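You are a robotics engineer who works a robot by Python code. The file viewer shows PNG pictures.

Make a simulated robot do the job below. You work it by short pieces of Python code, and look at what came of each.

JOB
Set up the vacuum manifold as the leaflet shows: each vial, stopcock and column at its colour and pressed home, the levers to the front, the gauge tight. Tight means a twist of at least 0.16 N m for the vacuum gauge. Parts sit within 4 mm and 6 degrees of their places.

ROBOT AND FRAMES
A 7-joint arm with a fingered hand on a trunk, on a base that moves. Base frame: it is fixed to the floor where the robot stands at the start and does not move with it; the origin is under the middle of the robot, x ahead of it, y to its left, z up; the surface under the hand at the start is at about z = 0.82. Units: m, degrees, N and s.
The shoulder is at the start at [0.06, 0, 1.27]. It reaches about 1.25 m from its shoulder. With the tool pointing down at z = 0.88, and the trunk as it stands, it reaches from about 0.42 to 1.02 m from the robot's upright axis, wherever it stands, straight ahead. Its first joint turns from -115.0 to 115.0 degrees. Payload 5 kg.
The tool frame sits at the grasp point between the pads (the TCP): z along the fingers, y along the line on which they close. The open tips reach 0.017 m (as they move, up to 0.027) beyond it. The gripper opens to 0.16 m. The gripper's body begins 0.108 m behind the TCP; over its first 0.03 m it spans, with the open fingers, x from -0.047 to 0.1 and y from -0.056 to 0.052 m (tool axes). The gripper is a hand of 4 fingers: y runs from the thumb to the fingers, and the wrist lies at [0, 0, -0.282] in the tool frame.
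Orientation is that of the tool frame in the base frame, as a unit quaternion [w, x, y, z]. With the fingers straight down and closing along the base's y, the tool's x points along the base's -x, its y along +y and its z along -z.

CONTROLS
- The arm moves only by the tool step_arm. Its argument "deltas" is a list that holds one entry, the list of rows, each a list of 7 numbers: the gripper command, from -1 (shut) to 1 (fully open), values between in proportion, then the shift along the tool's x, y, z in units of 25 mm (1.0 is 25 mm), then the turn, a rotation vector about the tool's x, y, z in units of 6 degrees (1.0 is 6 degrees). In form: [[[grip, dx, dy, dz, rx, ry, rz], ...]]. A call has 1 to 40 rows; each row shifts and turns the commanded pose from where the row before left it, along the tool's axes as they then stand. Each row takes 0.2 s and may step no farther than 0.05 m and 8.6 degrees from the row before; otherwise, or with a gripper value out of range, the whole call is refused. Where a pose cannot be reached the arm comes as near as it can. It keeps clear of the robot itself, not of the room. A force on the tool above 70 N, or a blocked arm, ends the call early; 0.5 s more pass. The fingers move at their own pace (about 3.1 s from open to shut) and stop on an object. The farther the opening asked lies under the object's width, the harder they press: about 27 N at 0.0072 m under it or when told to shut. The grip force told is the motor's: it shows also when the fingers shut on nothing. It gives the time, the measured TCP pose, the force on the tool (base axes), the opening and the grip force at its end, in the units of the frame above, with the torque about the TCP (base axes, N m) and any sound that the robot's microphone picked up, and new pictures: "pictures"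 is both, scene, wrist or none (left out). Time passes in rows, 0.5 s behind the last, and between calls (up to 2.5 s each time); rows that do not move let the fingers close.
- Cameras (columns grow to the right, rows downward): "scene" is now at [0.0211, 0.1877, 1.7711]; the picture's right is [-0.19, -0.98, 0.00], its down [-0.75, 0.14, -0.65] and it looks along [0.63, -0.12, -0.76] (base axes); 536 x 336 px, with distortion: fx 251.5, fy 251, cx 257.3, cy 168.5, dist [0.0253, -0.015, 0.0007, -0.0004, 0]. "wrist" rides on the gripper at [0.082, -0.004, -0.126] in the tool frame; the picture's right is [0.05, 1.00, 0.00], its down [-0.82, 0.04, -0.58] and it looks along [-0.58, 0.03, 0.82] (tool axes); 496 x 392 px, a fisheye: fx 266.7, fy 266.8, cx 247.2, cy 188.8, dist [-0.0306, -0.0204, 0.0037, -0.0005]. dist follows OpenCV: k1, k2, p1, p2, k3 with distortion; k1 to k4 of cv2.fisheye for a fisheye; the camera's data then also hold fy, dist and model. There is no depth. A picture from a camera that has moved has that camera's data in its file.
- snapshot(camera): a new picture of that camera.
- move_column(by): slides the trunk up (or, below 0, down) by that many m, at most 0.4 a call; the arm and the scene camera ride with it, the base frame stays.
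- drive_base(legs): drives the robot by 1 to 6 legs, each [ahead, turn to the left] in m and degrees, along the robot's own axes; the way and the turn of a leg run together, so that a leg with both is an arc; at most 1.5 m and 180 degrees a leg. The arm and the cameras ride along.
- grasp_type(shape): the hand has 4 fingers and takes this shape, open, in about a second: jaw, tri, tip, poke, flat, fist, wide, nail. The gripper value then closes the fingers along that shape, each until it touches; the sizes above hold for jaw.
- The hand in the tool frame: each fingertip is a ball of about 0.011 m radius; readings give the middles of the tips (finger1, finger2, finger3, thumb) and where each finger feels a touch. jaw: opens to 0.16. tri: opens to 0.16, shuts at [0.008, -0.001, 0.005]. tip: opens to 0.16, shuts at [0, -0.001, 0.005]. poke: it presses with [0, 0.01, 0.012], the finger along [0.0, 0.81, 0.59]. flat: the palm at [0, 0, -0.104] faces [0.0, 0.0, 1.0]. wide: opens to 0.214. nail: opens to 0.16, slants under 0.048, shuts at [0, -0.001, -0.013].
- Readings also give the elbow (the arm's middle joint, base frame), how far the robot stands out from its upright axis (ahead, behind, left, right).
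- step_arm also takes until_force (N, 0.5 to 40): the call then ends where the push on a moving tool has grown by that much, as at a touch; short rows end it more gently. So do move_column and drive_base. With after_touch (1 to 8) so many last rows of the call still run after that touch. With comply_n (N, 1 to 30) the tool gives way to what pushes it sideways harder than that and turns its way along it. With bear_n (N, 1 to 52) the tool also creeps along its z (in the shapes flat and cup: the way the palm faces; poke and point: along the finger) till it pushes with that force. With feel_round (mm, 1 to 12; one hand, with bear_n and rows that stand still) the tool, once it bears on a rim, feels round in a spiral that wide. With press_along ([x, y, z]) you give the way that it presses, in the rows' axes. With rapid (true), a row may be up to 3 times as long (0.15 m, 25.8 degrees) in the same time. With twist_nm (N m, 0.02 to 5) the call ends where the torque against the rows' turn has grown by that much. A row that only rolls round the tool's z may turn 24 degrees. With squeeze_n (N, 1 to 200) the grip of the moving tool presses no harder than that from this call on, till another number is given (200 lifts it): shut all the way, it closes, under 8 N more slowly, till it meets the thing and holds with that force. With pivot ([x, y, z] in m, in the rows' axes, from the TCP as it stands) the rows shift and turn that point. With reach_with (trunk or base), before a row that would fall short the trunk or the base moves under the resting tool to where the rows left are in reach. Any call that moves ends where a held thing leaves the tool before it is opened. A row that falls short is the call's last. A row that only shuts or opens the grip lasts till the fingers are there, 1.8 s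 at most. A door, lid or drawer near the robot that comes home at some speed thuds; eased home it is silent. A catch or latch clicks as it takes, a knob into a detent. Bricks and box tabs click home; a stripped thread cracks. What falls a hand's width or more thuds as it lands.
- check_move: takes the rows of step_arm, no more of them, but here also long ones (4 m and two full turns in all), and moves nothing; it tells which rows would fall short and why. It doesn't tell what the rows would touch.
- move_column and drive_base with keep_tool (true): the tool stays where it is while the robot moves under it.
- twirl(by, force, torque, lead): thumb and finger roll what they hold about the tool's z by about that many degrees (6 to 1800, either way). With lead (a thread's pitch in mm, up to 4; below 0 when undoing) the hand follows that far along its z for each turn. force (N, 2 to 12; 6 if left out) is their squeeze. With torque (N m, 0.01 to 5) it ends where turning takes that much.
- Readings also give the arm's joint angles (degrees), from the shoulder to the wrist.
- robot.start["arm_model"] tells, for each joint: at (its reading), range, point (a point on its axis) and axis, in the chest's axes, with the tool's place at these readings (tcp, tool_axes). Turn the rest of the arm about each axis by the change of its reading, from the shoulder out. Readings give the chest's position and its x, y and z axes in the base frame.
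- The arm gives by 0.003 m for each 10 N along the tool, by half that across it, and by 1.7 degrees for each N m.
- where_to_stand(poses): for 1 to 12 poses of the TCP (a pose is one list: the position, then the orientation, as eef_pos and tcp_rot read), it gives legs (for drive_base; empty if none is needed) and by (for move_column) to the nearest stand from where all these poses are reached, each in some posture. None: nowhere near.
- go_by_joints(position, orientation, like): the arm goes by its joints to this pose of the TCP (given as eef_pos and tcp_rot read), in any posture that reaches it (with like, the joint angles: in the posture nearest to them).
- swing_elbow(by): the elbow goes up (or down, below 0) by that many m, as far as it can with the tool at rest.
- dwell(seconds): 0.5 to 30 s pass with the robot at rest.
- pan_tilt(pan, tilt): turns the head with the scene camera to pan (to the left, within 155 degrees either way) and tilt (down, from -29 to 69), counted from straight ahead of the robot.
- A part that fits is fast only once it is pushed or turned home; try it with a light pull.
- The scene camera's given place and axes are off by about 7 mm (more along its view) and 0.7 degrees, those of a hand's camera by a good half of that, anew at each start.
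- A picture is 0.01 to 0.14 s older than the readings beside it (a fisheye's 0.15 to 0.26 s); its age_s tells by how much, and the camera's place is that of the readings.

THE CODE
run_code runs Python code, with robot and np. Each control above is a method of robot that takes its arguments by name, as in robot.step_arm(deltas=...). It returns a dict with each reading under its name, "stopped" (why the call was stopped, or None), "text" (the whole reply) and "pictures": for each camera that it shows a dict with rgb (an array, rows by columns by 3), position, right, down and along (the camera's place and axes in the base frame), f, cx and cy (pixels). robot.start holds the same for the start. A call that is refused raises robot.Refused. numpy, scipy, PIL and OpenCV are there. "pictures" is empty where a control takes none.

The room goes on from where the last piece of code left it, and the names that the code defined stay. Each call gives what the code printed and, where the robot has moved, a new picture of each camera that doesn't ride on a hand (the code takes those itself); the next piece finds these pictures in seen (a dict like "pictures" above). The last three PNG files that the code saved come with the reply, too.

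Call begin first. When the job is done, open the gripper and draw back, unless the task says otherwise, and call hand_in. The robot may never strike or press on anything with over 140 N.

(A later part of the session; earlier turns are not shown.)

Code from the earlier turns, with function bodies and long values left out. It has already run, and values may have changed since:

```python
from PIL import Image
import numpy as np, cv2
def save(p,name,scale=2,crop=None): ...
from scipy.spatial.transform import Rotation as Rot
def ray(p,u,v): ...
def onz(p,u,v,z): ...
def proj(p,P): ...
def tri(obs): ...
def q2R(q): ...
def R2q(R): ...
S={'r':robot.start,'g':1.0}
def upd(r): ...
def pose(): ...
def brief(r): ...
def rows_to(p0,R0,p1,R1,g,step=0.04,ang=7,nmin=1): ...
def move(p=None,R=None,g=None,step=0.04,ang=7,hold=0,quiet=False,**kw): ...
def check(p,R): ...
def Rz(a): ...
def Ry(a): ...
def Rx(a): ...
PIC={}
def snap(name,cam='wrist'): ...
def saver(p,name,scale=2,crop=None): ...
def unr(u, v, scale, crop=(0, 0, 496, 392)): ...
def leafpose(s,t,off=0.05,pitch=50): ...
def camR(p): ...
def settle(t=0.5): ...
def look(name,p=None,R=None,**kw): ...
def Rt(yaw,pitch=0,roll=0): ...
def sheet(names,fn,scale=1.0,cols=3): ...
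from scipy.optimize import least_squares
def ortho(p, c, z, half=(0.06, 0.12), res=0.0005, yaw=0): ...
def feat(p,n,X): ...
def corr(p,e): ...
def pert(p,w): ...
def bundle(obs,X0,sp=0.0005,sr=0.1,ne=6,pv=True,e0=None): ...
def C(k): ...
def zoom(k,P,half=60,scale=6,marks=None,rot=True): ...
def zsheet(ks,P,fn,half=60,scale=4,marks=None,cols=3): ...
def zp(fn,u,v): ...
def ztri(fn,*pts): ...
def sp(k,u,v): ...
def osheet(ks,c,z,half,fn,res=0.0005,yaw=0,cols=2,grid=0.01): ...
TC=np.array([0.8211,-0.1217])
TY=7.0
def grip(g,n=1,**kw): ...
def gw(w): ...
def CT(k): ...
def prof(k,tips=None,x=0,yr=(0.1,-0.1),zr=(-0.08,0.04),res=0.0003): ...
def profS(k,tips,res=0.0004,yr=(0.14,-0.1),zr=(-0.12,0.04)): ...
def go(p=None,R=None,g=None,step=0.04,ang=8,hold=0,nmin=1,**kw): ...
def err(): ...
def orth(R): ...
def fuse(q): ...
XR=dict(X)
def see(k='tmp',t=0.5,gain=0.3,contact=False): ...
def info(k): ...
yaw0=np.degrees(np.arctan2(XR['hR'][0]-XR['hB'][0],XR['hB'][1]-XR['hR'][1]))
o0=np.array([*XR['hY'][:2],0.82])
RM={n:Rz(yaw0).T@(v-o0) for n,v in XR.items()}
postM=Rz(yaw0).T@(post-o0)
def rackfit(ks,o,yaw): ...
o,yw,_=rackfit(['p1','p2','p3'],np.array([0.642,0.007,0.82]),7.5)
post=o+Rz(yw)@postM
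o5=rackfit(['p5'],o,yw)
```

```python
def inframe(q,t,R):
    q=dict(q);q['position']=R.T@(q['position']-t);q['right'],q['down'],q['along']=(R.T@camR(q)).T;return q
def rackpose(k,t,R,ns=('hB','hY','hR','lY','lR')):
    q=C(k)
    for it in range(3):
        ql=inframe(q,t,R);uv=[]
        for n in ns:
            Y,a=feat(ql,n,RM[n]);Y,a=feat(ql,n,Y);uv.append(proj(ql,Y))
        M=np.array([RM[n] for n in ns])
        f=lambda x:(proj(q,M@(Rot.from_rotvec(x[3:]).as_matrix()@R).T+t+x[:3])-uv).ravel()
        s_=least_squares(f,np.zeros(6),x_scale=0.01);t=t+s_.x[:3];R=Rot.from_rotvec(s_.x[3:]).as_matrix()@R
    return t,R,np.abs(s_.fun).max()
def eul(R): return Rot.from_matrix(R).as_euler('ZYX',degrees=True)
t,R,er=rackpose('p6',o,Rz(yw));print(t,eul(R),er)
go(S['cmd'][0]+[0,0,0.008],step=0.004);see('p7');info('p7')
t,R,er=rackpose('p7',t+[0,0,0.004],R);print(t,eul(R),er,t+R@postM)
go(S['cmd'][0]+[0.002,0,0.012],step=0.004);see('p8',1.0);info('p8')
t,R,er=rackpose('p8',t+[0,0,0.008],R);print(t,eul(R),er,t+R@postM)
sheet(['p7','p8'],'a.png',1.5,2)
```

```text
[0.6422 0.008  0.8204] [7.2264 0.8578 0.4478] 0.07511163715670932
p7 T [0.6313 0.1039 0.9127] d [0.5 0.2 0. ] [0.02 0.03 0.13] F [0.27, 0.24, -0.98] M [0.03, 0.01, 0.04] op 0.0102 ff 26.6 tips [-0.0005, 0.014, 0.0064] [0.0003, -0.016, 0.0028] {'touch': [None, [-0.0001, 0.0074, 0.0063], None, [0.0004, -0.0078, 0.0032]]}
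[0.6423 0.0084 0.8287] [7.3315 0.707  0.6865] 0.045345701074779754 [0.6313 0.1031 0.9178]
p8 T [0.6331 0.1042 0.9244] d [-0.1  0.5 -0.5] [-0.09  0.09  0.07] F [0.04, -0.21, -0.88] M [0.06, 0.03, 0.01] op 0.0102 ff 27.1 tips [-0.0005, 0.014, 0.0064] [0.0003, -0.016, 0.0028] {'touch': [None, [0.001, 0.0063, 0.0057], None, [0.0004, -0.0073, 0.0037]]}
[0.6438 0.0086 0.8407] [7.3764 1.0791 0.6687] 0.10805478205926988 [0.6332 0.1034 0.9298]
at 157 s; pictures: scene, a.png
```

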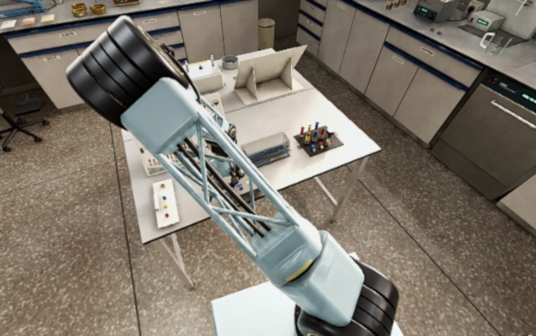

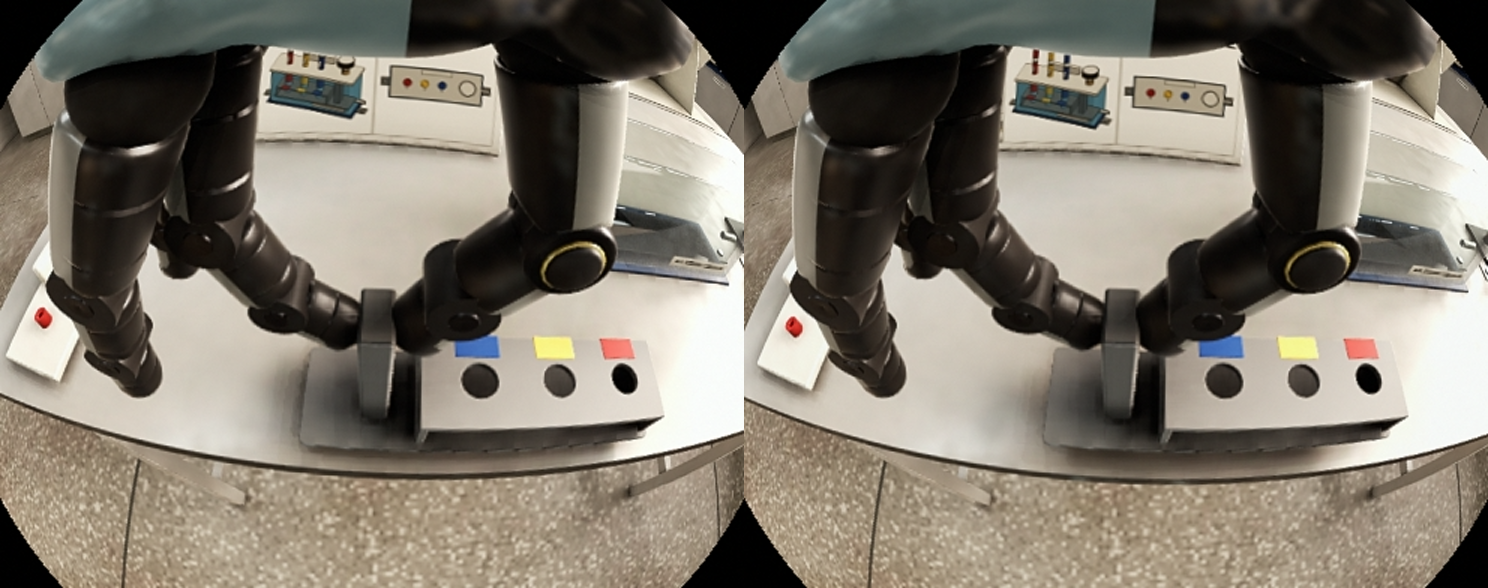

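```python
T8=PIC['p8']['T'];
Rtrue=Rz(7.3)@Ry(0.2)@Rx(0.25);ttrue=np.array([0.6443,0.0083,0.8400])
rel_t=T8[1].T@(ttrue-T8[0]);rel_R=T8[1].T@Rtrue
go(S['cmd'][0]+[0.02,0,0.14],step=0.02)
osheet(['t2','t3','t4'],TC,0.824,(0.05,0.14),'b.png',0.00025,7,1)
go([0.70,-0.04,1.07],Rt(-83),step=0.02,ang=6)
go([0.80,-0.19,1.07],Rt(-173),step=0.02,ang=6);see('p9',1.0);info('p9')
T=PIC['p9']['T'];t,R,er=rackpose('p9',T[0]+T[1]@rel_t,T[1]@rel_R);print(t,eul(R),er,T[0]+T[1]@rel_t,eul(T[1]@rel_R))
sheet(['p9'],'a.png',2,1);print(PIC['p9']['r']['joint angles'])
```

```text
p9 T [ 0.7996 -0.1898  1.0692] d [-0.6  0.3 -1.3] [0.05 0.05 0.1 ] F [-0.06, 0.23, -1.23] M [-0.04, 0.01, -0.01] op 0.0102 ff 26.6 tips [-0.0005, 0.014, 0.0064] [0.0003, -0.016, 0.0028] {'touch': [None, [0.0001, 0.0065, 0.0059], None, [0.0001, -0.0069, 0.0032]]}
[ 0.7852 -0.0943  0.9826] [-173.2825   -5.2371   -0.2608] 0.2594523218168945 [ 0.7884 -0.0941  0.9846] [-172.8576    0.0131    0.3637]
[-24.5, 69.5, -74.5, 84.7, 67.6, 77.6, 28.0]
at 167 s; pictures: scene, b.png, a.png
```

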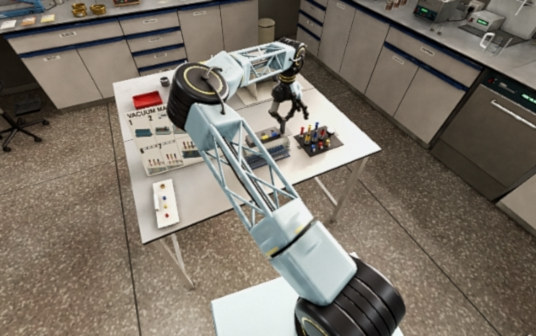

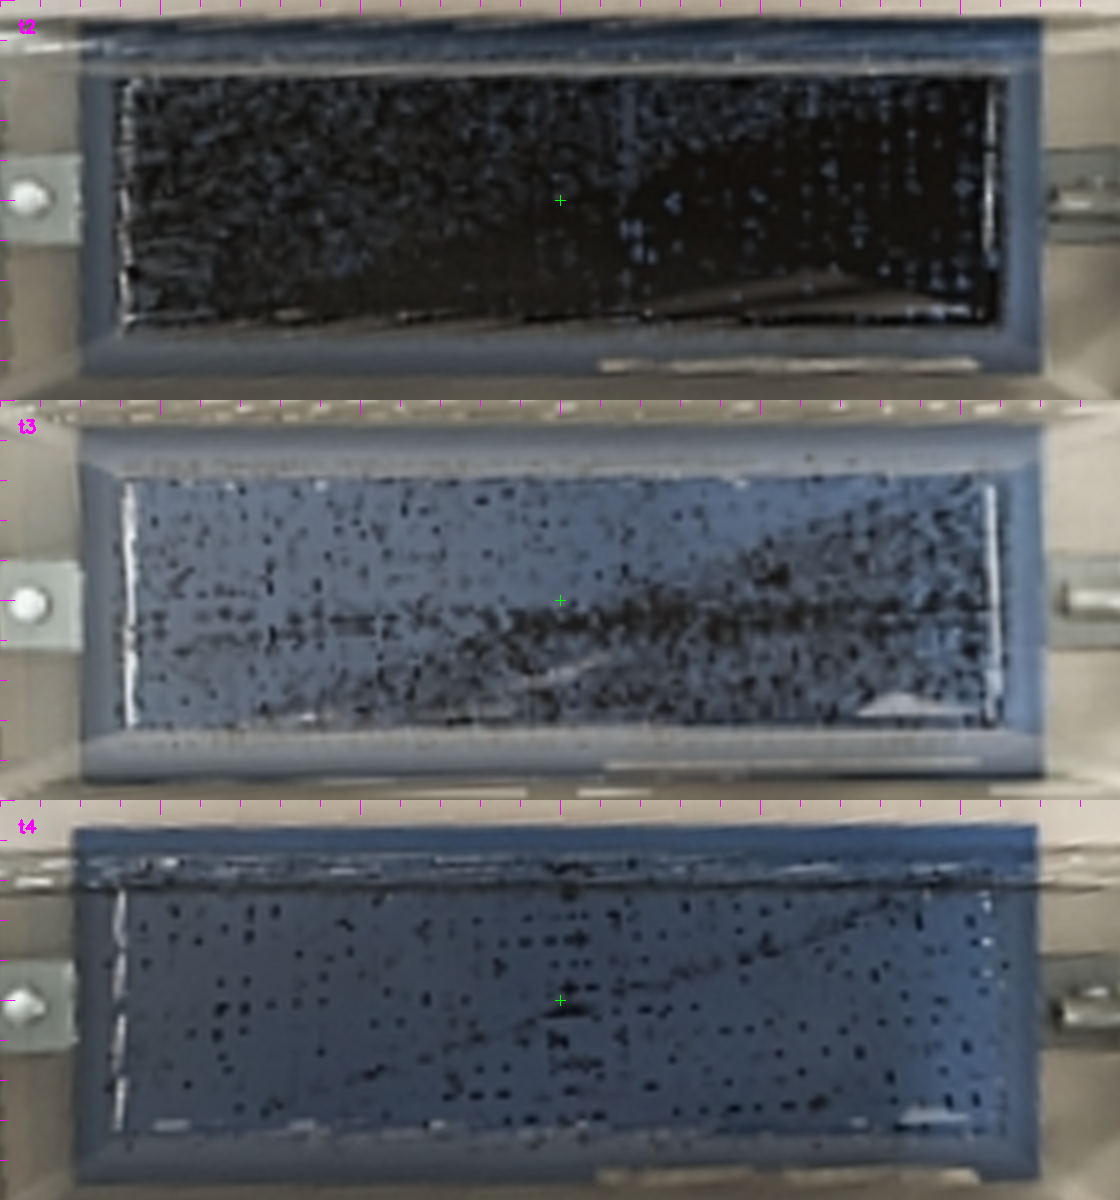

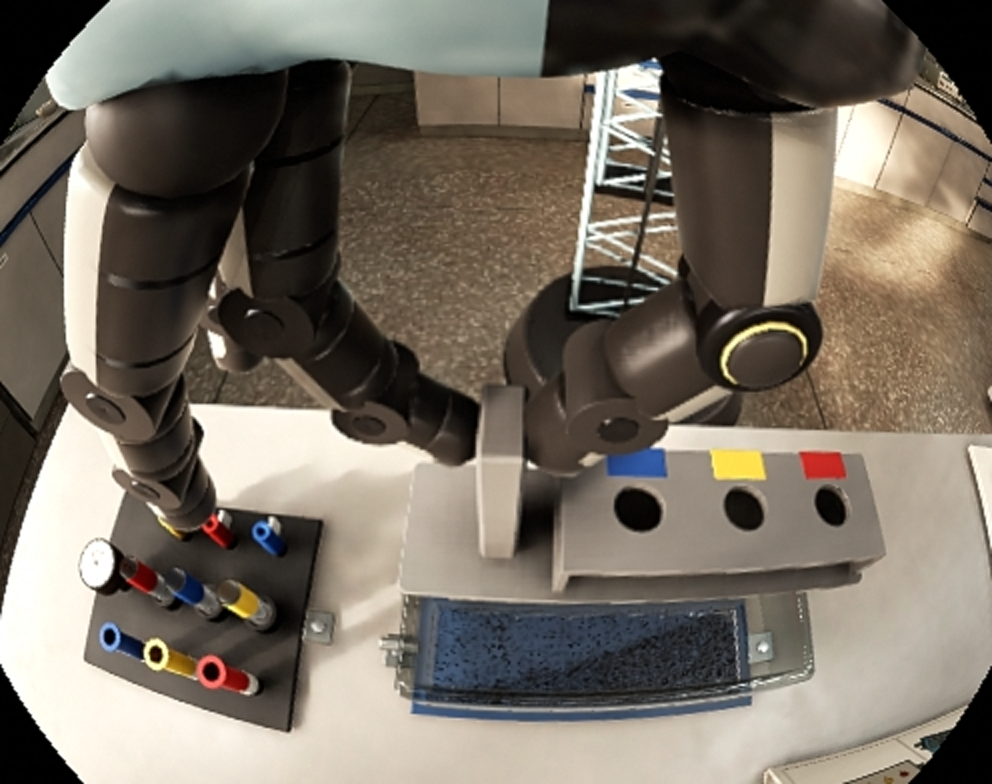

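```python
def tool_for_rack(zb,roll=0,dy=0,dx=0):
    Rr=Rz(TY-180)@Rx(roll);c=np.array([*TC,zb])+Rz(TY)@[dx,dy,0];t=c-Rr@np.array([0,0.0311,0])
    R=Rr@rel_R.T;return t-R@rel_t,R
def rect(c,hx,hy,z,yaw=TY,n=12):
    P=[(hx,hy),(hx,-hy),(-hx,-hy),(-hx,hy),(hx,hy)];L=np.concatenate([np.linspace(P[i],P[i+1],n) for i in range(4)])
    return np.c_[L,np.zeros(len(L))]@Rz(yaw).T+[c[0],c[1],z]
def over(k,marks,scale=3,crop=(0,0,496,392),gamma=1.0):
    q=C(k);im=cv2.resize(np.ascontiguousarray(q['rgb'][crop[1]:crop[3],crop[0]:crop[2]]),None,fx=scale,fy=scale,interpolation=cv2.INTER_CUBIC)
    if gamma!=1: im=(255*(im/255.)**gamma).astype(np.uint8)
    cols=[(0,255,0),(255,0,255),(0,255,255),(255,128,0)]
    for i,m in enumerate(marks):
        uv=(proj(q,np.array(m,float))-crop[:2]+.5)*scale-.5
        if uv.ndim==1: cv2.circle(im,tuple(np.round(uv*16).astype(int)),2*16,cols[i%4],-1,cv2.LINE_AA,4)
        else: cv2.polylines(im,[np.round(uv*16).astype(np.int32)],False,cols[i%4],1,cv2.LINE_AA,4)
    im=np.ascontiguousarray(im[::-1,::-1]);cv2.putText(im,k,(4,16),0,0.55,(255,0,255),2);return im
def put(fn,*ims,v=False): Image.fromarray((np.vstack if v else np.hstack)(ims)).save(fn)
P,R=tool_for_rack(0.932);go(P,R,step=0.015);see('p10');info('p10')
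T=PIC['p10']['T'];rc=T[0]+T[1]@(rel_t+rel_R@[0,0.0311,0]);print(rc)
put('a.png',over('p10',[rect(TC,0.038,0.1135,0.925),rect(rc,0.0295,0.105,rc[2]+0.004)],4,(20,60,330,200)),over('p10',[],4,(20,60,330,200)),v=True)
```

```text
p10 T [ 0.8281 -0.1872  1.0152] d [-0.4 -0.2 -1.3] [ 0.18 -0.   -0.42] F [0.13, -0.01, -0.82] M [-0.06, -0.03, 0.0] op 0.0102 ff 26.5 tips [-0.0005, 0.014, 0.0064] [0.0003, -0.016, 0.0028] {'touch': [None, [-0.001, 0.008, 0.0064], None, [-0.0003, -0.0069, 0.0035]]}
[ 0.8213 -0.1215  0.9314]
at 169 s; pictures: scene, a.png
```

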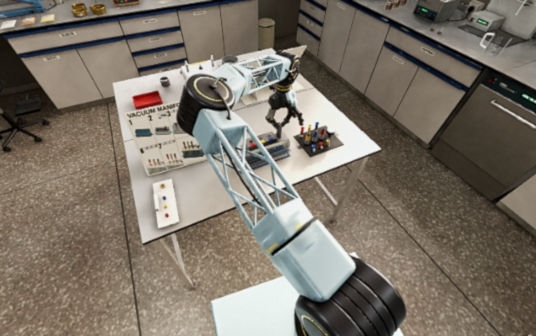

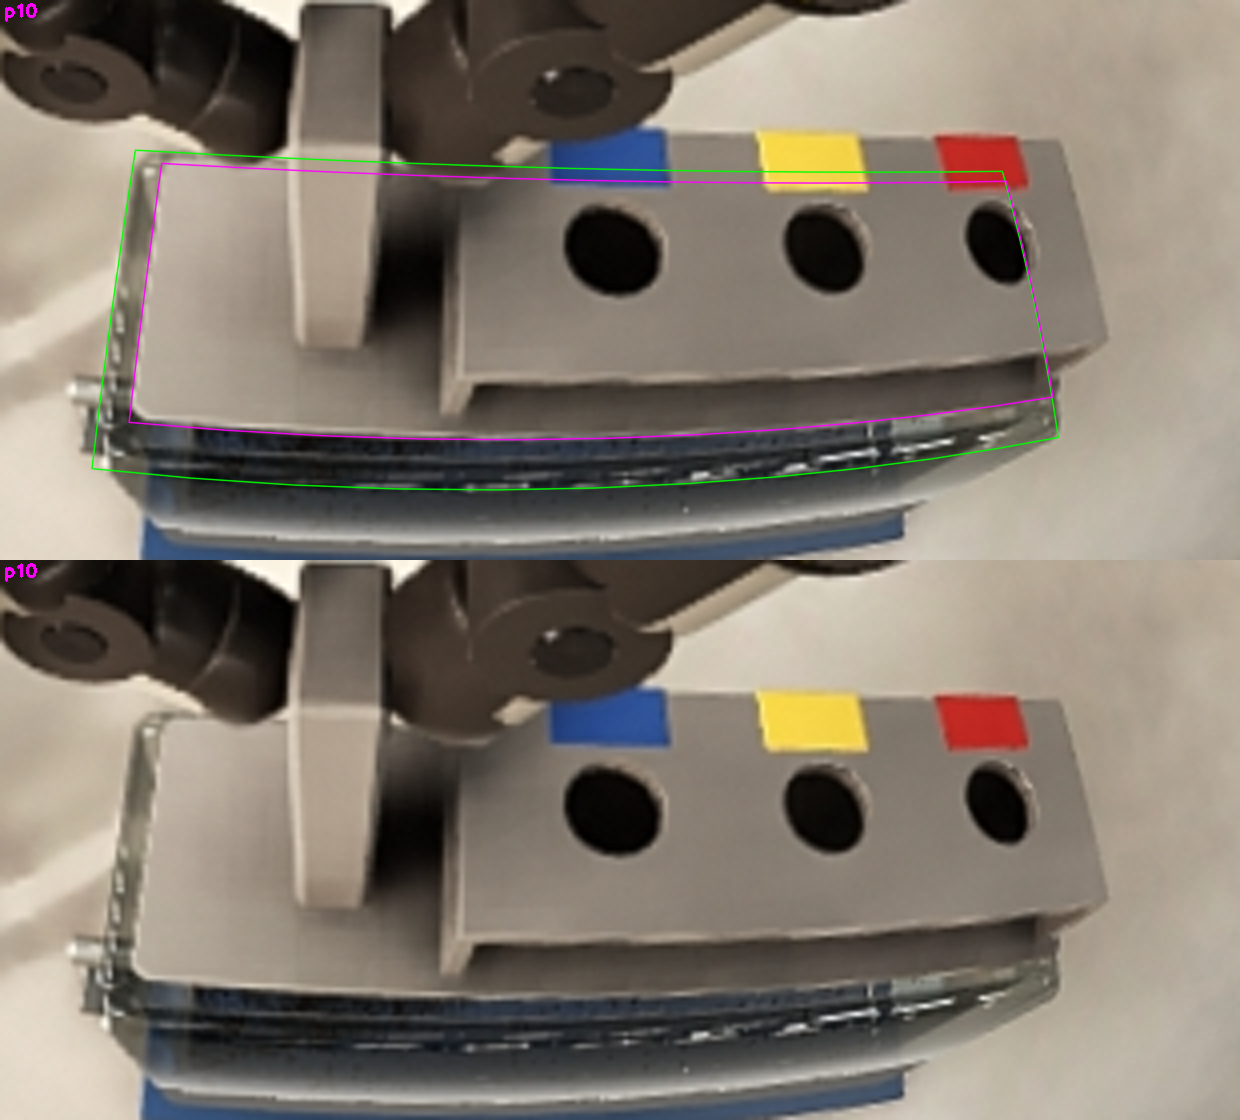

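```python
P,R=tool_for_rack(0.90);r=go(P,R,step=0.005,until_force=3);see('p11',contact=bool(r['stopped']));info('p11')
if not r['stopped']:
    P,R=tool_for_rack(0.85);r=go(P,R,step=0.005,until_force=3);see('p12',contact=bool(r['stopped']));info('p12')
if not r['stopped']:
    P,R=tool_for_rack(0.822);r=go(P,R,step=0.002,until_force=2.5);see('p13',contact=bool(r['stopped']));info('p13');print(PIC['p13']['r']['text'])
    T=PIC['p13']['T'];print(T[0]+T[1]@(rel_t+rel_R@[0,0.0311,0]))
    sheet(['p13'],'a.png',2.5,1)
```

```text
STOPPED: stopped in row 6: the force on the tool changed by as much as was asked; the commanded pose now lies on the row's line, as far along as the tool got
p11 T [ 0.828  -0.1872  0.9984] d [ 0.1 -0.1  0.1] [ 0.16 -0.03  0.01] F [-0.08, -0.62, -0.99] M [-0.05, -0.01, 0.0] op 0.0104 ff 27.0 tips [0.0003, 0.0148, 0.0064] [0.0003, -0.016, 0.0028] {'touch': [None, [0.0004, 0.008, 0.0047], None, [0.0004, -0.006, 0.0023]]}
at 172 s; pictures: scene
```

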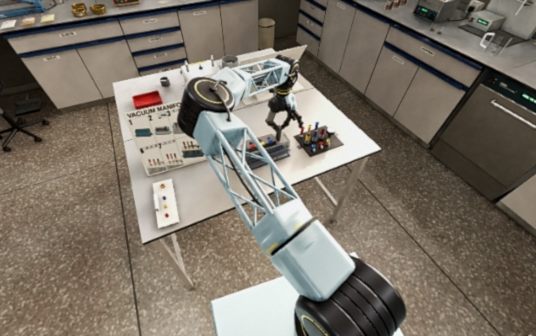

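```python
print(r['text'])
T=PIC['p11']['T'];rc=T[0]+T[1]@(rel_t+rel_R@[0,0.0311,0]);print(rc)
put('a.png',over('p11',[rect(TC,0.038,0.1135,0.925),rect(rc,0.0295,0.105,rc[2]+0.004)],4,(20,60,330,200)),over('p11',[],4,(20,60,330,200)),v=True)
```

```text
time_s: 171.1
eef_pos: [0.8279, -0.1871, 0.9983]
tcp_rot: [-0.003, 0.998, 0.057, 0.0]
force: [-0.3, -0.9, -0.7]
wrist_torque: [-0.07, -0.02, 0.0]
opening: 0.0104
finger_force: 27.6
shape: tip
fingertips: [[0.0301, 0.0946, 0.0041], [0.0003, 0.0148, 0.0064], [-0.0301, 0.0956, 0.0054], [0.0003, -0.016, 0.0028]]
touch: [-, [-0.0001, 0.008, 0.0056], -, [0.0001, -0.0049, 0.003]]
joint angles: [-21.9, 74.5, -70.8, 80.1, 71.0, 74.9, 30.4]
elbow: [0.526, 0.1442, 1.39]
joints allow a turn about the tool's z of: [140.0, -270.0]
trunk travel left (down, up): [-0.625, 0.365]
robot x, y, heading: [-0.002, -0.0008, 0.1]
stands out: [0.935, 0.31, 0.35, 0.35]
chest position: [0.0021, 0.0011, 1.2699]
chest axes: [[1.0, 0.0002, -0.0004], [-0.0002, 1.0, 0.0001], [0.0004, -0.0001, 1.0]]
head pan, tilt: [-18.0, 50.0]
stopped in row 6: the force on the tool changed by as much as was asked; the commanded pose now lies on the row's line, as far along as the tool got
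[ 0.8214 -0.1217  0.9145]
at 172 s; pictures: a.png
```

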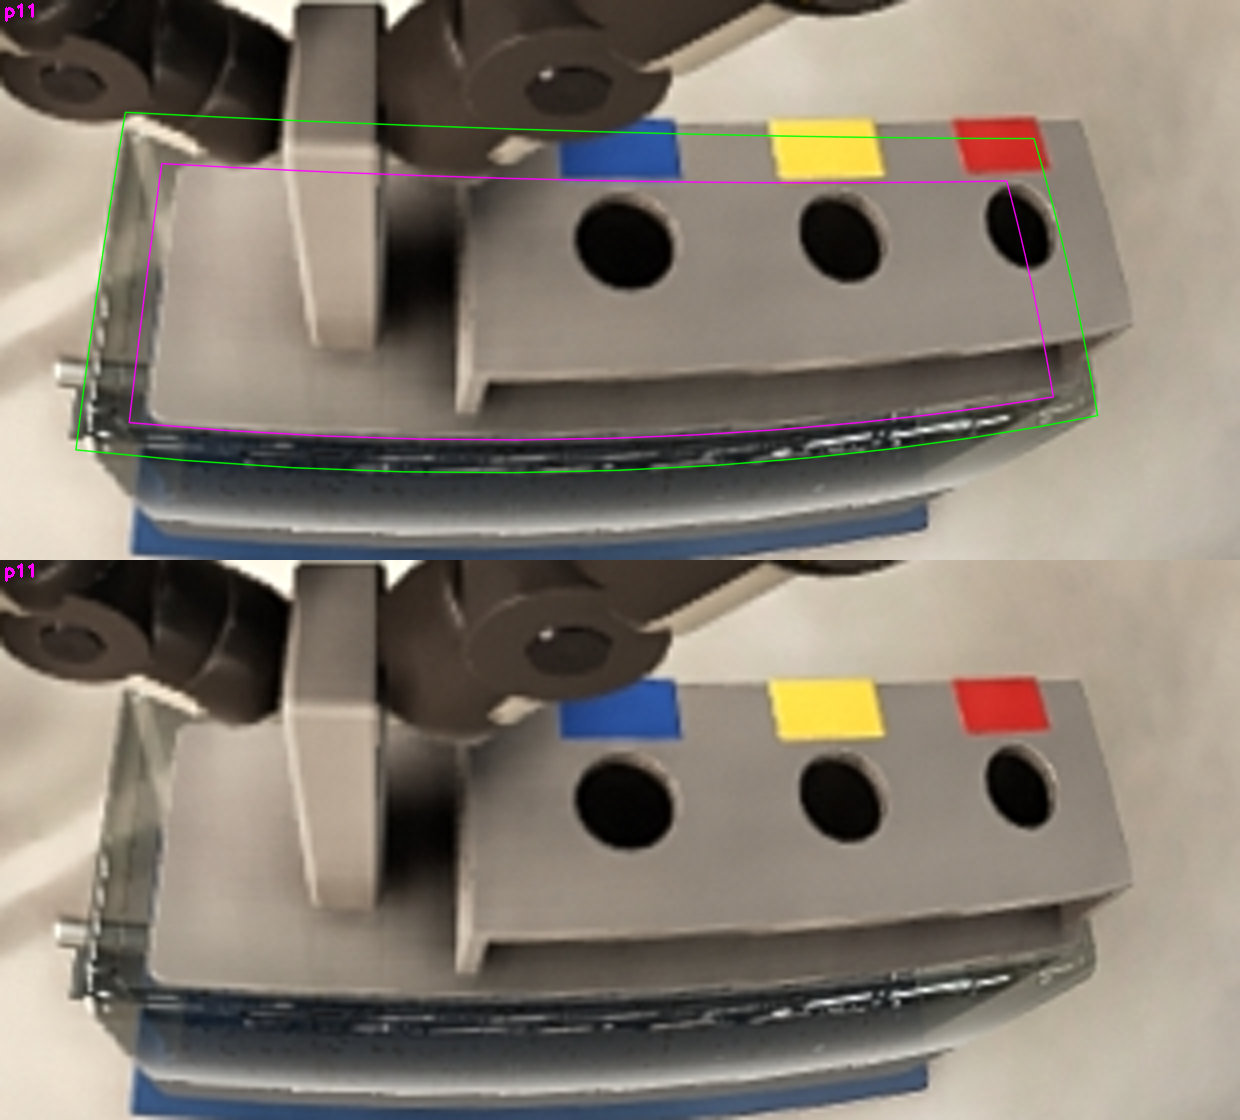

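```python
S['cmd']=PIC['p11']['T']
go(S['cmd'][0]+[0,0,0.02],step=0.005);see('p12');info('p12')
NS=('hB','hY','hR','lY','lR')
def inhand(k,t,R):
    ql=inframe(CT(k),t,R);out=[]
    for n in NS:
        Y,a=feat(ql,n,RM[n]);Y,a=feat(ql,n,Y);out.append(proj(ql,Y))
    return np.array(out)
M=np.array([RM[n] for n in NS])
bias=inhand('p10',rel_t,rel_R)-proj(CT('p10'),M@rel_R.T+rel_t);print(bias)
def refit(k,t,R):
    for it in range(3):
        uv=inhand(k,t,R)-bias;pv=np.array([0,0,0.004])
        def T_(x):
            Q=Rot.from_rotvec(x[3:]).as_matrix();return pv+Q@(rel_t-pv)+x[:3],Q@rel_R
        f=lambda x:np.r_[(proj(CT(k),M@T_(x)[1].T+T_(x)[0])-uv).ravel()/0.1,x[:3]/0.0005]
        s_=least_squares(f,np.zeros(6),x_scale=0.01);t,R=T_(s_.x)
    print(k,s_.x[:3]*1000,np.degrees(s_.x[3:]),np.abs(s_.fun).max());return t,R
for k in ['p11','p12']:
    t2,R2=refit(k,rel_t,rel_R);T=PIC[k]['T']
    print([T[0]+T[1]@(t2+R2@np.array(c)) for c in [(0.0295,-0.0739,0),(-0.0295,-0.0739,0),(0.0295,0.1361,0),(-0.0295,0.1361,0)]])
    print([Rz(-TY)@(T[0]+T[1]@(t2+R2@np.array(c))-[*TC,0]) for c in [(0.0295,-0.0739,0),(-0.0295,-0.0739,0),(0.0295,0.1361,0),(-0.0295,0.1361,0)]])
osheet(['t2','t3','t4'],TC,0.925,(0.045,0.125),'b.png',0.0002,7,1)
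```

```text
p12 T [ 0.8276 -0.1875  1.0177] d [-0.6 -0.5 -1.1] [-0.09  0.18 -0.03] F [0.18, -0.14, -1.11] M [-0.05, -0.03, -0.01] op 0.0104 ff 27.3 tips [0.0003, 0.0148, 0.0064] [0.0003, -0.016, 0.0028] {'touch': [None, [-0.0001, 0.0076, 0.0053], None, [0.0002, -0.0061, 0.0028]]}
[[ 1.112  -0.4429]
 [ 1.1249 -0.5453]
 [ 1.1267 -0.5639]
 [ 0.0318 -0.0298]
 [-0.0556 -0.1271]]
p11 [-0.1007  0.5226 -0.0437] [ 2.7066  0.0144 -0.0962] 1.0778655842023
[array([ 0.7793, -0.0178,  0.9228]), array([ 0.8379, -0.0109,  0.9229]), array([ 0.8037, -0.2261,  0.9126]), array([ 0.8623, -0.2193,  0.9127])]
[array([-0.0288,  0.1082,  0.9228]), array([0.0302, 0.1079, 0.9229]), array([-0.03  , -0.1015,  0.9126]), array([ 0.029 , -0.1019,  0.9127])]
p12 [ 0.1096  0.4982 -0.0226] [ 2.8783 -0.2543 -0.031 ] 1.4233257662121446
[array([ 0.7788, -0.0179,  0.9427]), array([ 0.8374, -0.0111,  0.9424]), array([ 0.8029, -0.2263,  0.9321]), array([ 0.8615, -0.2195,  0.9317])]
[array([-0.0293,  0.1082,  0.9427]), array([0.0297, 0.1077, 0.9424]), array([-0.0309, -0.1016,  0.9321]), array([ 0.0281, -0.102 ,  0.9317])]
at 173 s; pictures: scene, b.png
```

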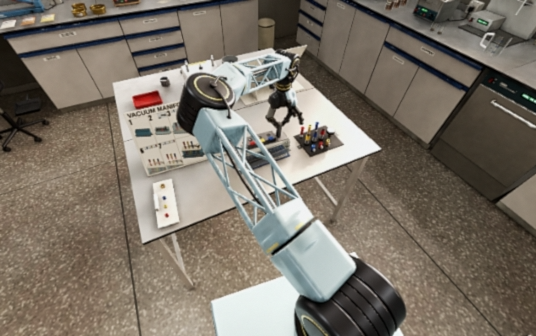

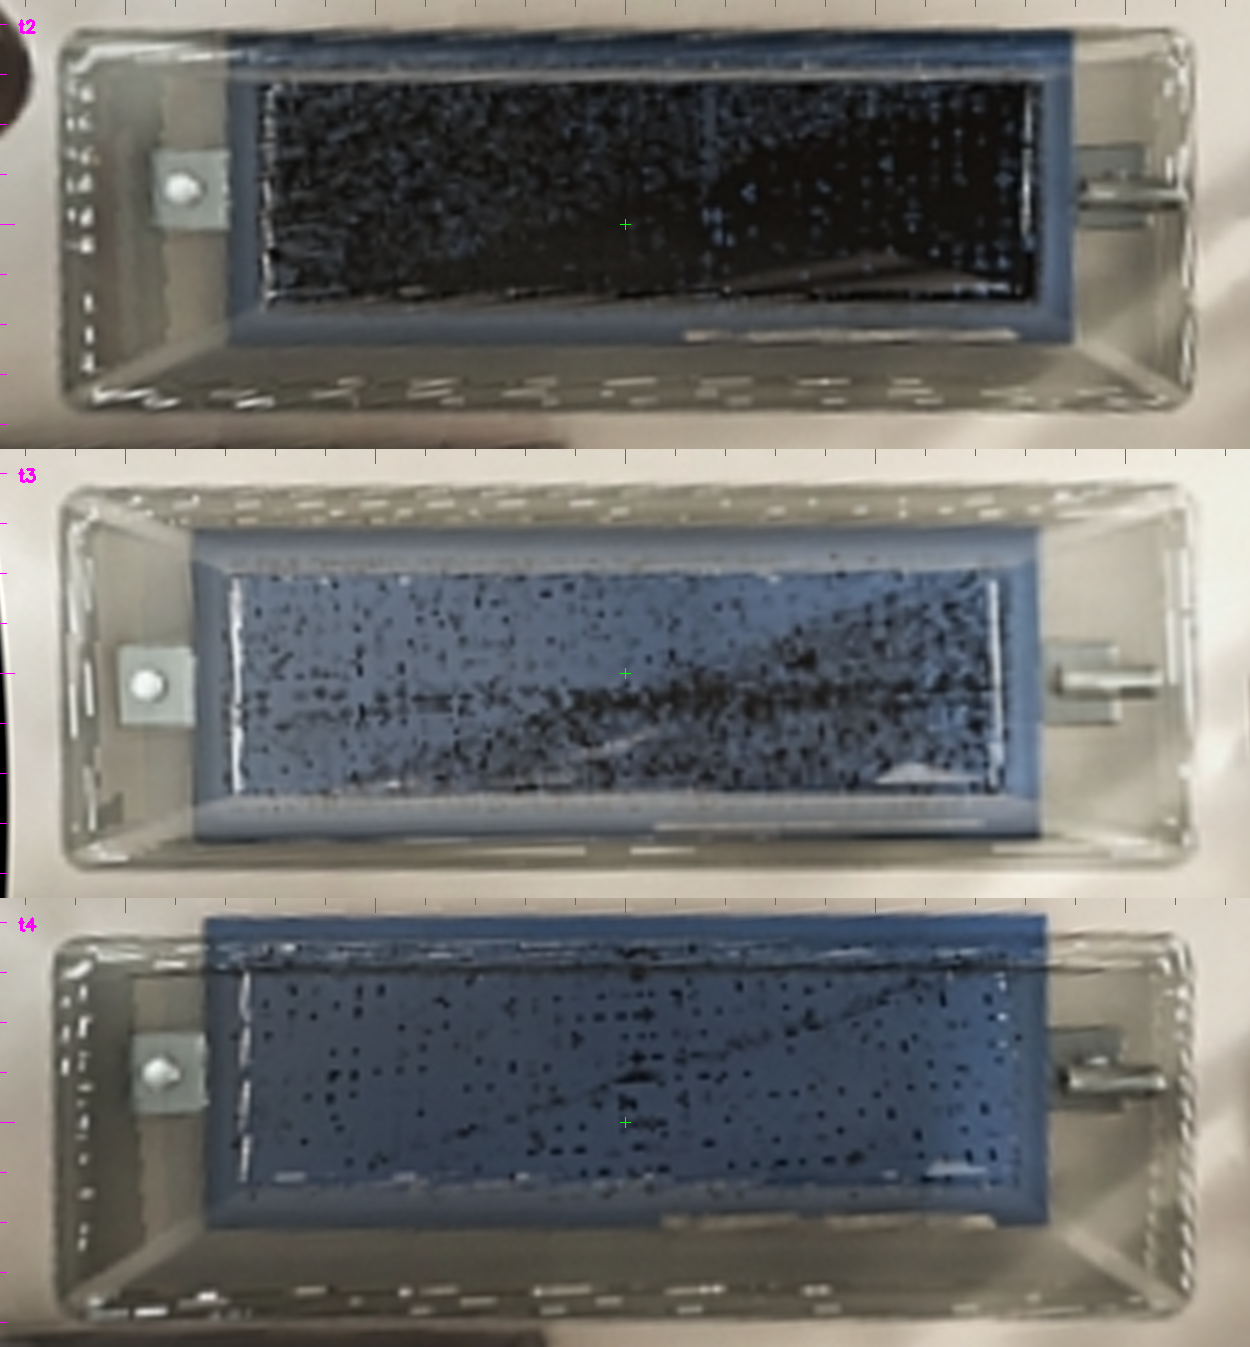

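```python
rel_t0,rel_R0=rel_t.copy(),rel_R.copy()
rel_t,rel_R=t2,R2
def rackstate(k):
    t2,R2=refit(k,rel_t,rel_R);T=PIC[k]['T']
    print(np.round([Rz(-TY)@(T[0]+T[1]@(t2+R2@np.array(c))-[*TC,0])*1000 for c in [(0,-0.0739,0),(0,0.1361,0)]],1).tolist());return t2,R2
P,R=tool_for_rack(0.938,3,-0.005);go(P,R,step=0.005,ang=2);see('p13',gain=0.6);info('p13');rackstate('p13')
P,R=tool_for_rack(0.9255,3,-0.005);r=go(P,R,step=0.002,until_force=2);see('p14',gain=0.6);info('p14');rackstate('p14')
T=PIC['p14']['T'];
put('a.png',over('p14',[rect(TC,0.038,0.1135,0.925)],4,(20,60,330,200)),over('p14',[],4,(20,60,330,200)),v=True)
```

```text
p13 T [ 0.8283 -0.1871  1.0255] d [ 0.2 -0.2  0.4] [ 0.18 -0.04  0.08] F [-0.02, -0.22, -0.93] M [-0.03, 0.0, 0.01] op 0.0104 ff 27.0 tips [0.0003, 0.0148, 0.0064] [0.0003, -0.016, 0.0028] {'touch': [None, [0.0001, 0.008, 0.0051], None, [0.0002, -0.0064, 0.0033]]}
p13 [ 0.2982  0.058  -0.0949] [ 0.0197 -0.2124 -0.0275] 1.4853394524604369
[[-0.1, 99.9, 933.5], [0.3, -109.8, 943.7]]
p14 T [ 0.8274 -0.1872  1.0129] d [-1.  -0.3  0.2] [-0.34  0.09  0.11] F [0.05, -0.4, -0.48] M [0.0, -0.03, 0.0] op 0.0104 ff 26.7 tips [0.0003, 0.0148, 0.0064] [0.0003, -0.016, 0.0028] {'touch': [None, [0.0, 0.0077, 0.006], None, [0.0001, -0.0066, 0.0033]]}
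p14 [ 0.2009  0.0345 -0.1576] [0.8723 0.3904 0.0732] 1.5040621124998665
[[-0.4, 100.5, 921.9], [-0.2, -109.3, 930.9]]
at 177 s; pictures: scene, a.png
```

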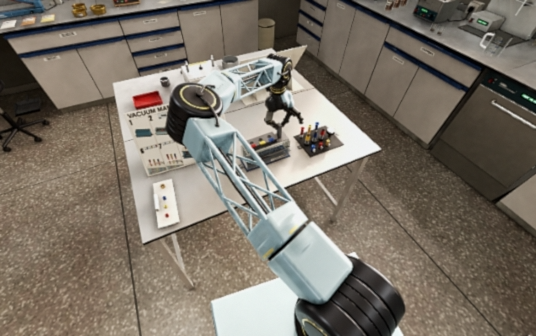

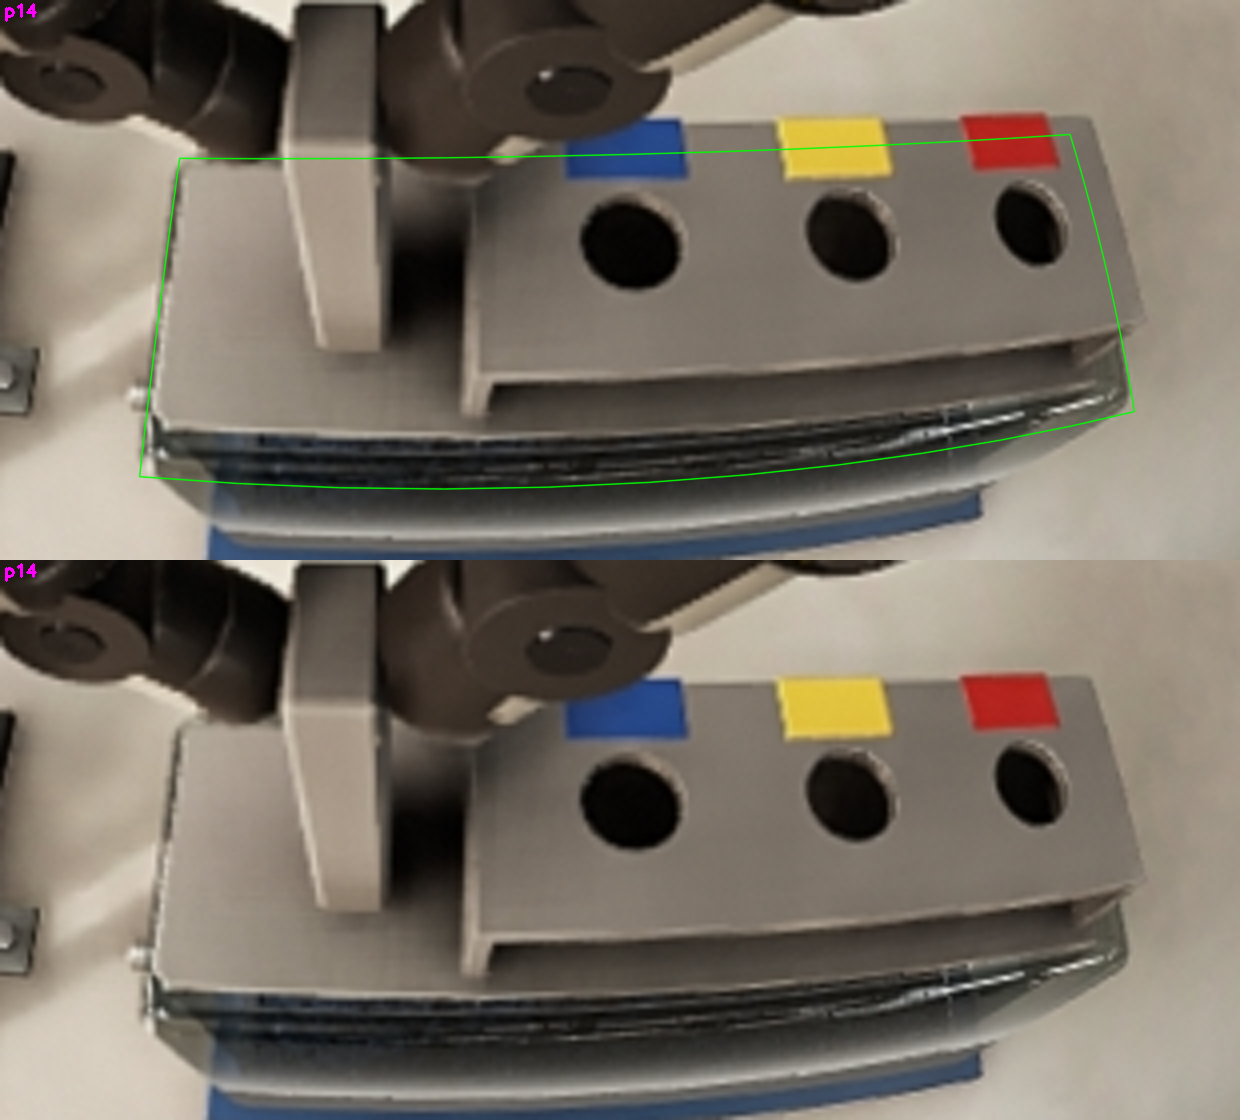

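```python
t2,R2=refit('p14',rel_t,rel_R);T=PIC['p14']['T']
pl=rect((0,0.0311),0.0292,0.105,0.004,0)@(T[1]@R2).T+T[0]+T[1]@t2
put('a.png',over('p14',[rect(TC,0.038,0.1135,0.924),pl,rect(TC,0.032,0.1075,0.924)],8,(30,60,190,150)),over('p14',[],8,(30,60,190,150),0.7),v=True)
osheet(['p9','p10','p13','p14'],TC,0.924,(0.045,0.125),'b.png',0.00025,7,1)
```

```text
p14 [ 0.2009  0.0345 -0.1576] [0.8723 0.3904 0.0732] 1.5040621124998665
at 177 s; pictures: a.png, b.png
```

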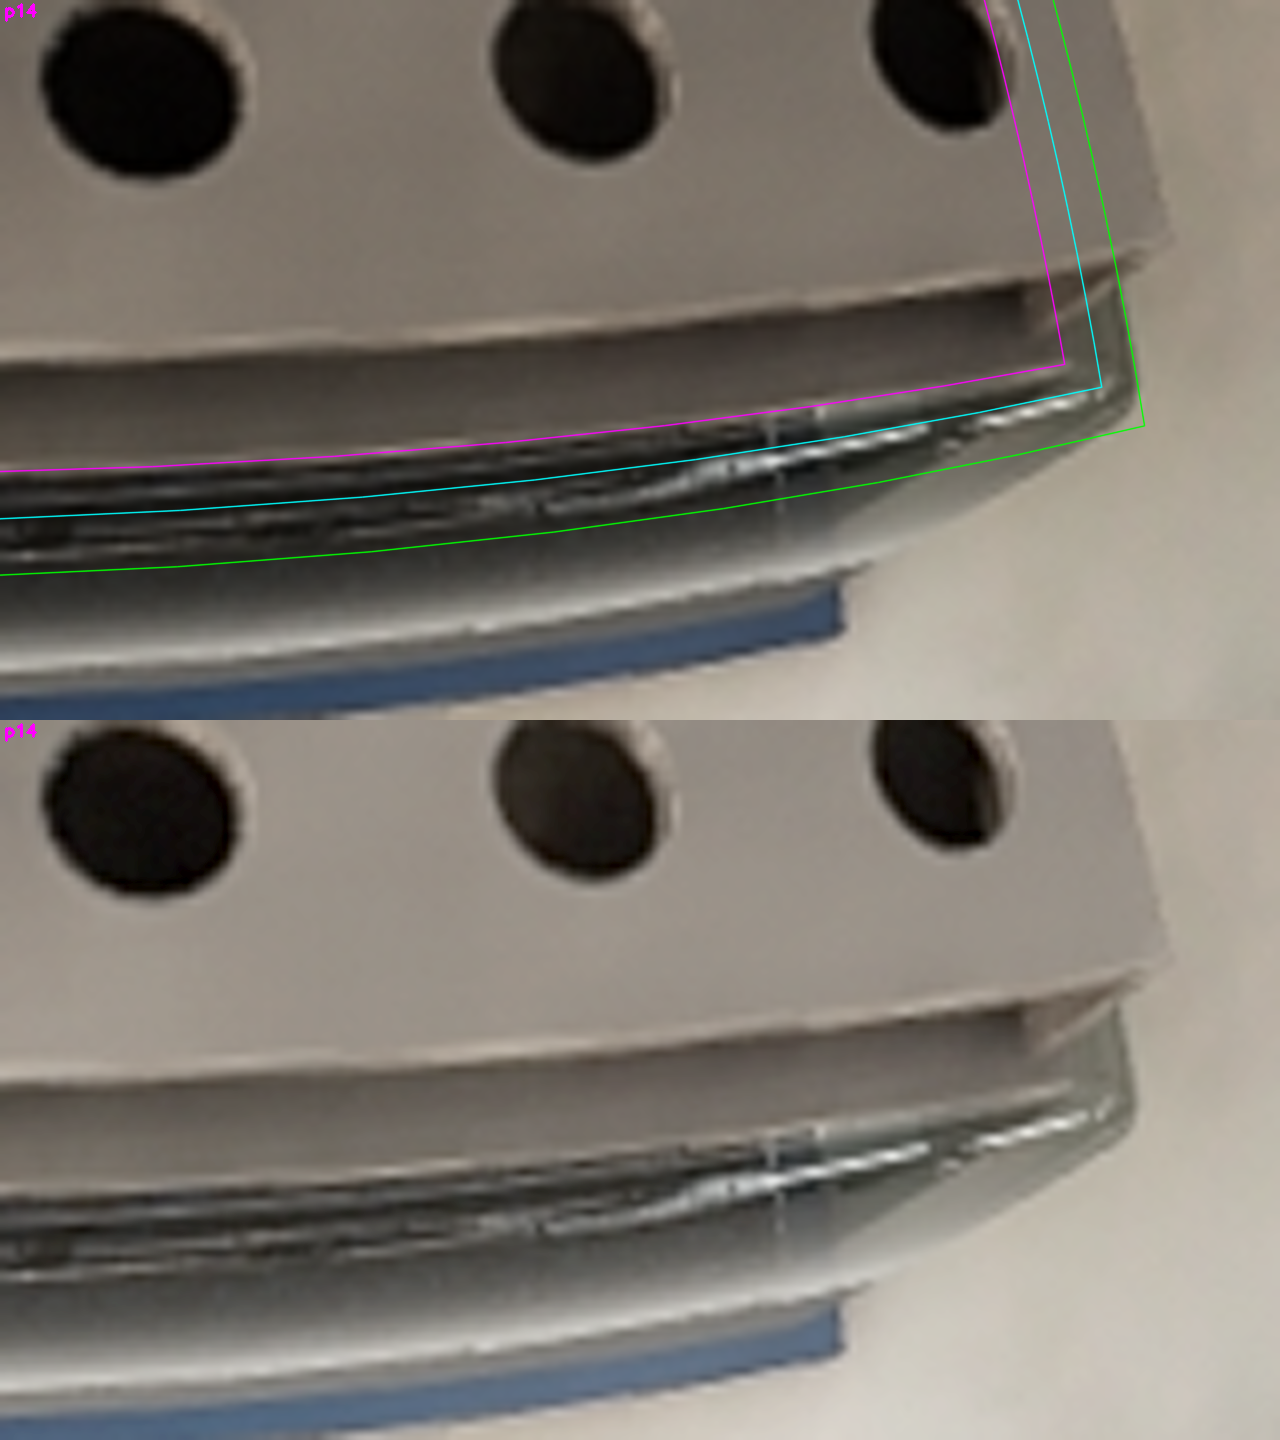

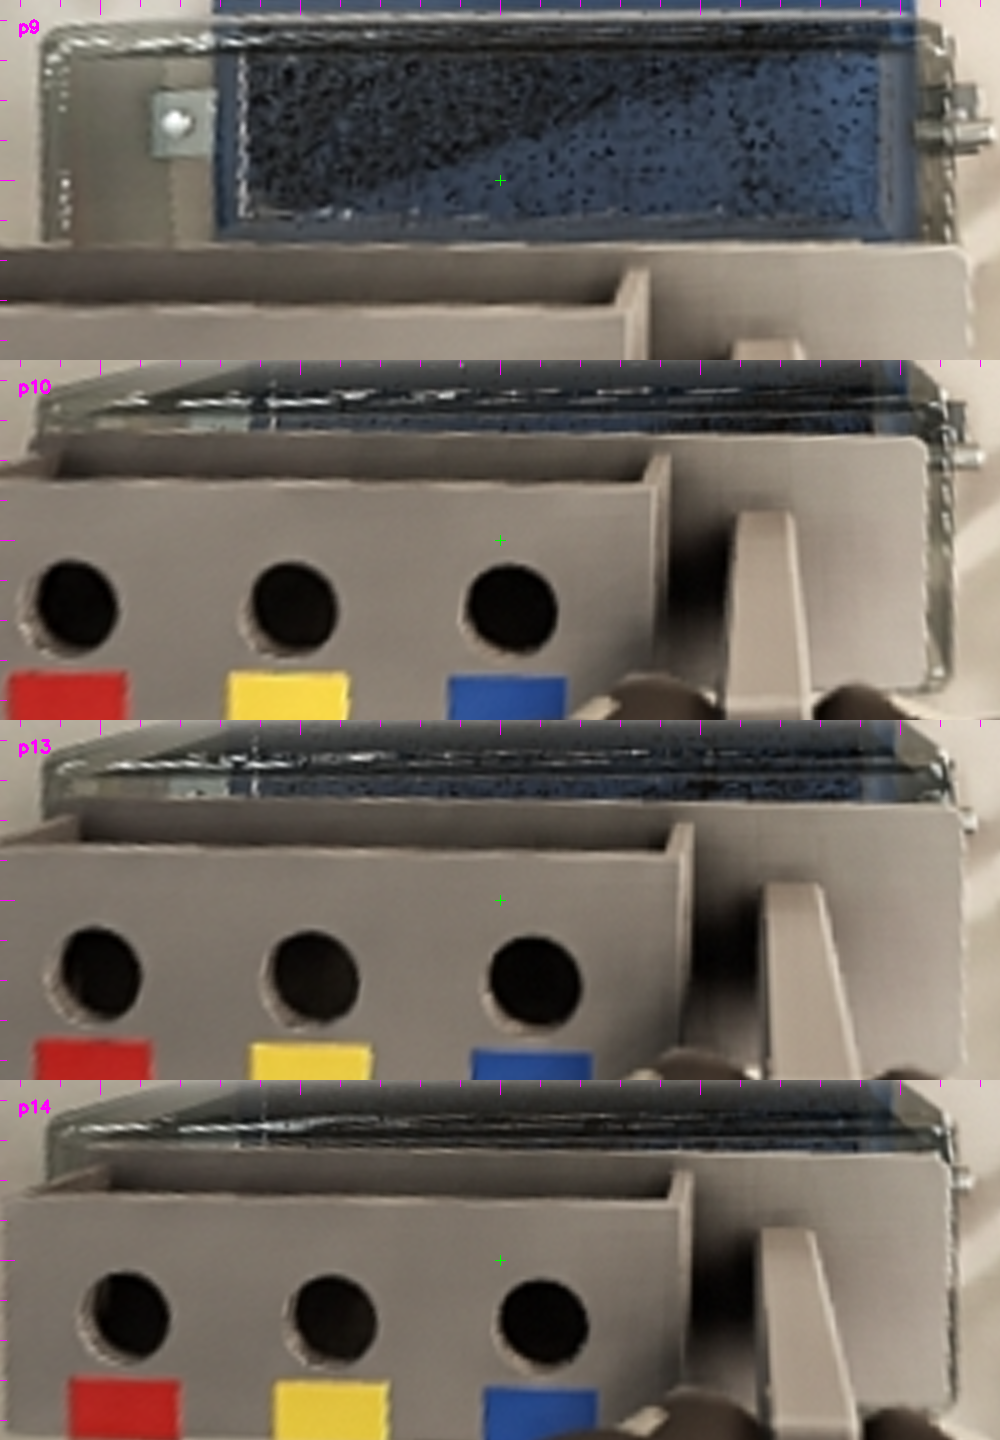

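```python
rel_t,rel_R=t2,R2
P,R=tool_for_rack(0.930,3,-0.004,0.0013);go(P,R,step=0.003,ang=2);see('p15',gain=0.4);info('p15');rackstate('p15')
P,R=tool_for_rack(0.924,3,-0.004,0.0013);r=go(P,R,step=0.002,until_force=2);see('p16',gain=0.4);info('p16');rackstate('p16')
put('a.png',over('p16',[],4,(20,60,330,200)))
```

```text
p15 T [ 0.8296 -0.1855  1.0169] d [ 0.6  0.2 -0.3] [ 0.08 -0.01  0.06] F [-0.27, 0.23, -0.62] M [0.0, -0.02, 0.01] op 0.0104 ff 26.6 tips [0.0003, 0.0148, 0.0064] [0.0003, -0.016, 0.0028] {'touch': [None, [-0.0002, 0.0079, 0.005], None, [-0.0002, -0.0065, 0.0028]]}
p15 [0.0612 0.0094 0.0417] [-0.5383 -0.4551 -0.087 ] 0.9916967687837541
[[0.9, 100.2, 923.0], [1.3, -109.4, 935.6]]
p16 T [ 0.8299 -0.185   1.0105] d [ 1.1  1.1 -0.8] [ 0.26 -0.04  0.08] F [0.1, -0.17, -0.31] M [0.05, 0.03, 0.02] op 0.0104 ff 26.5 tips [0.0003, 0.0148, 0.0064] [-0.0006, -0.0148, 0.0032] {'touch': [None, [0.0002, 0.008, 0.0056], None, [0.0002, -0.0058, 0.0038]]}
p16 [-0.0638  0.0303 -0.1415] [ 1.264   0.2611 -0.0013] 1.098741453981802
[[2.2, 103.8, 922.5], [2.6, -106.2, 928.0]]
at 180 s; pictures: scene, a.png
```

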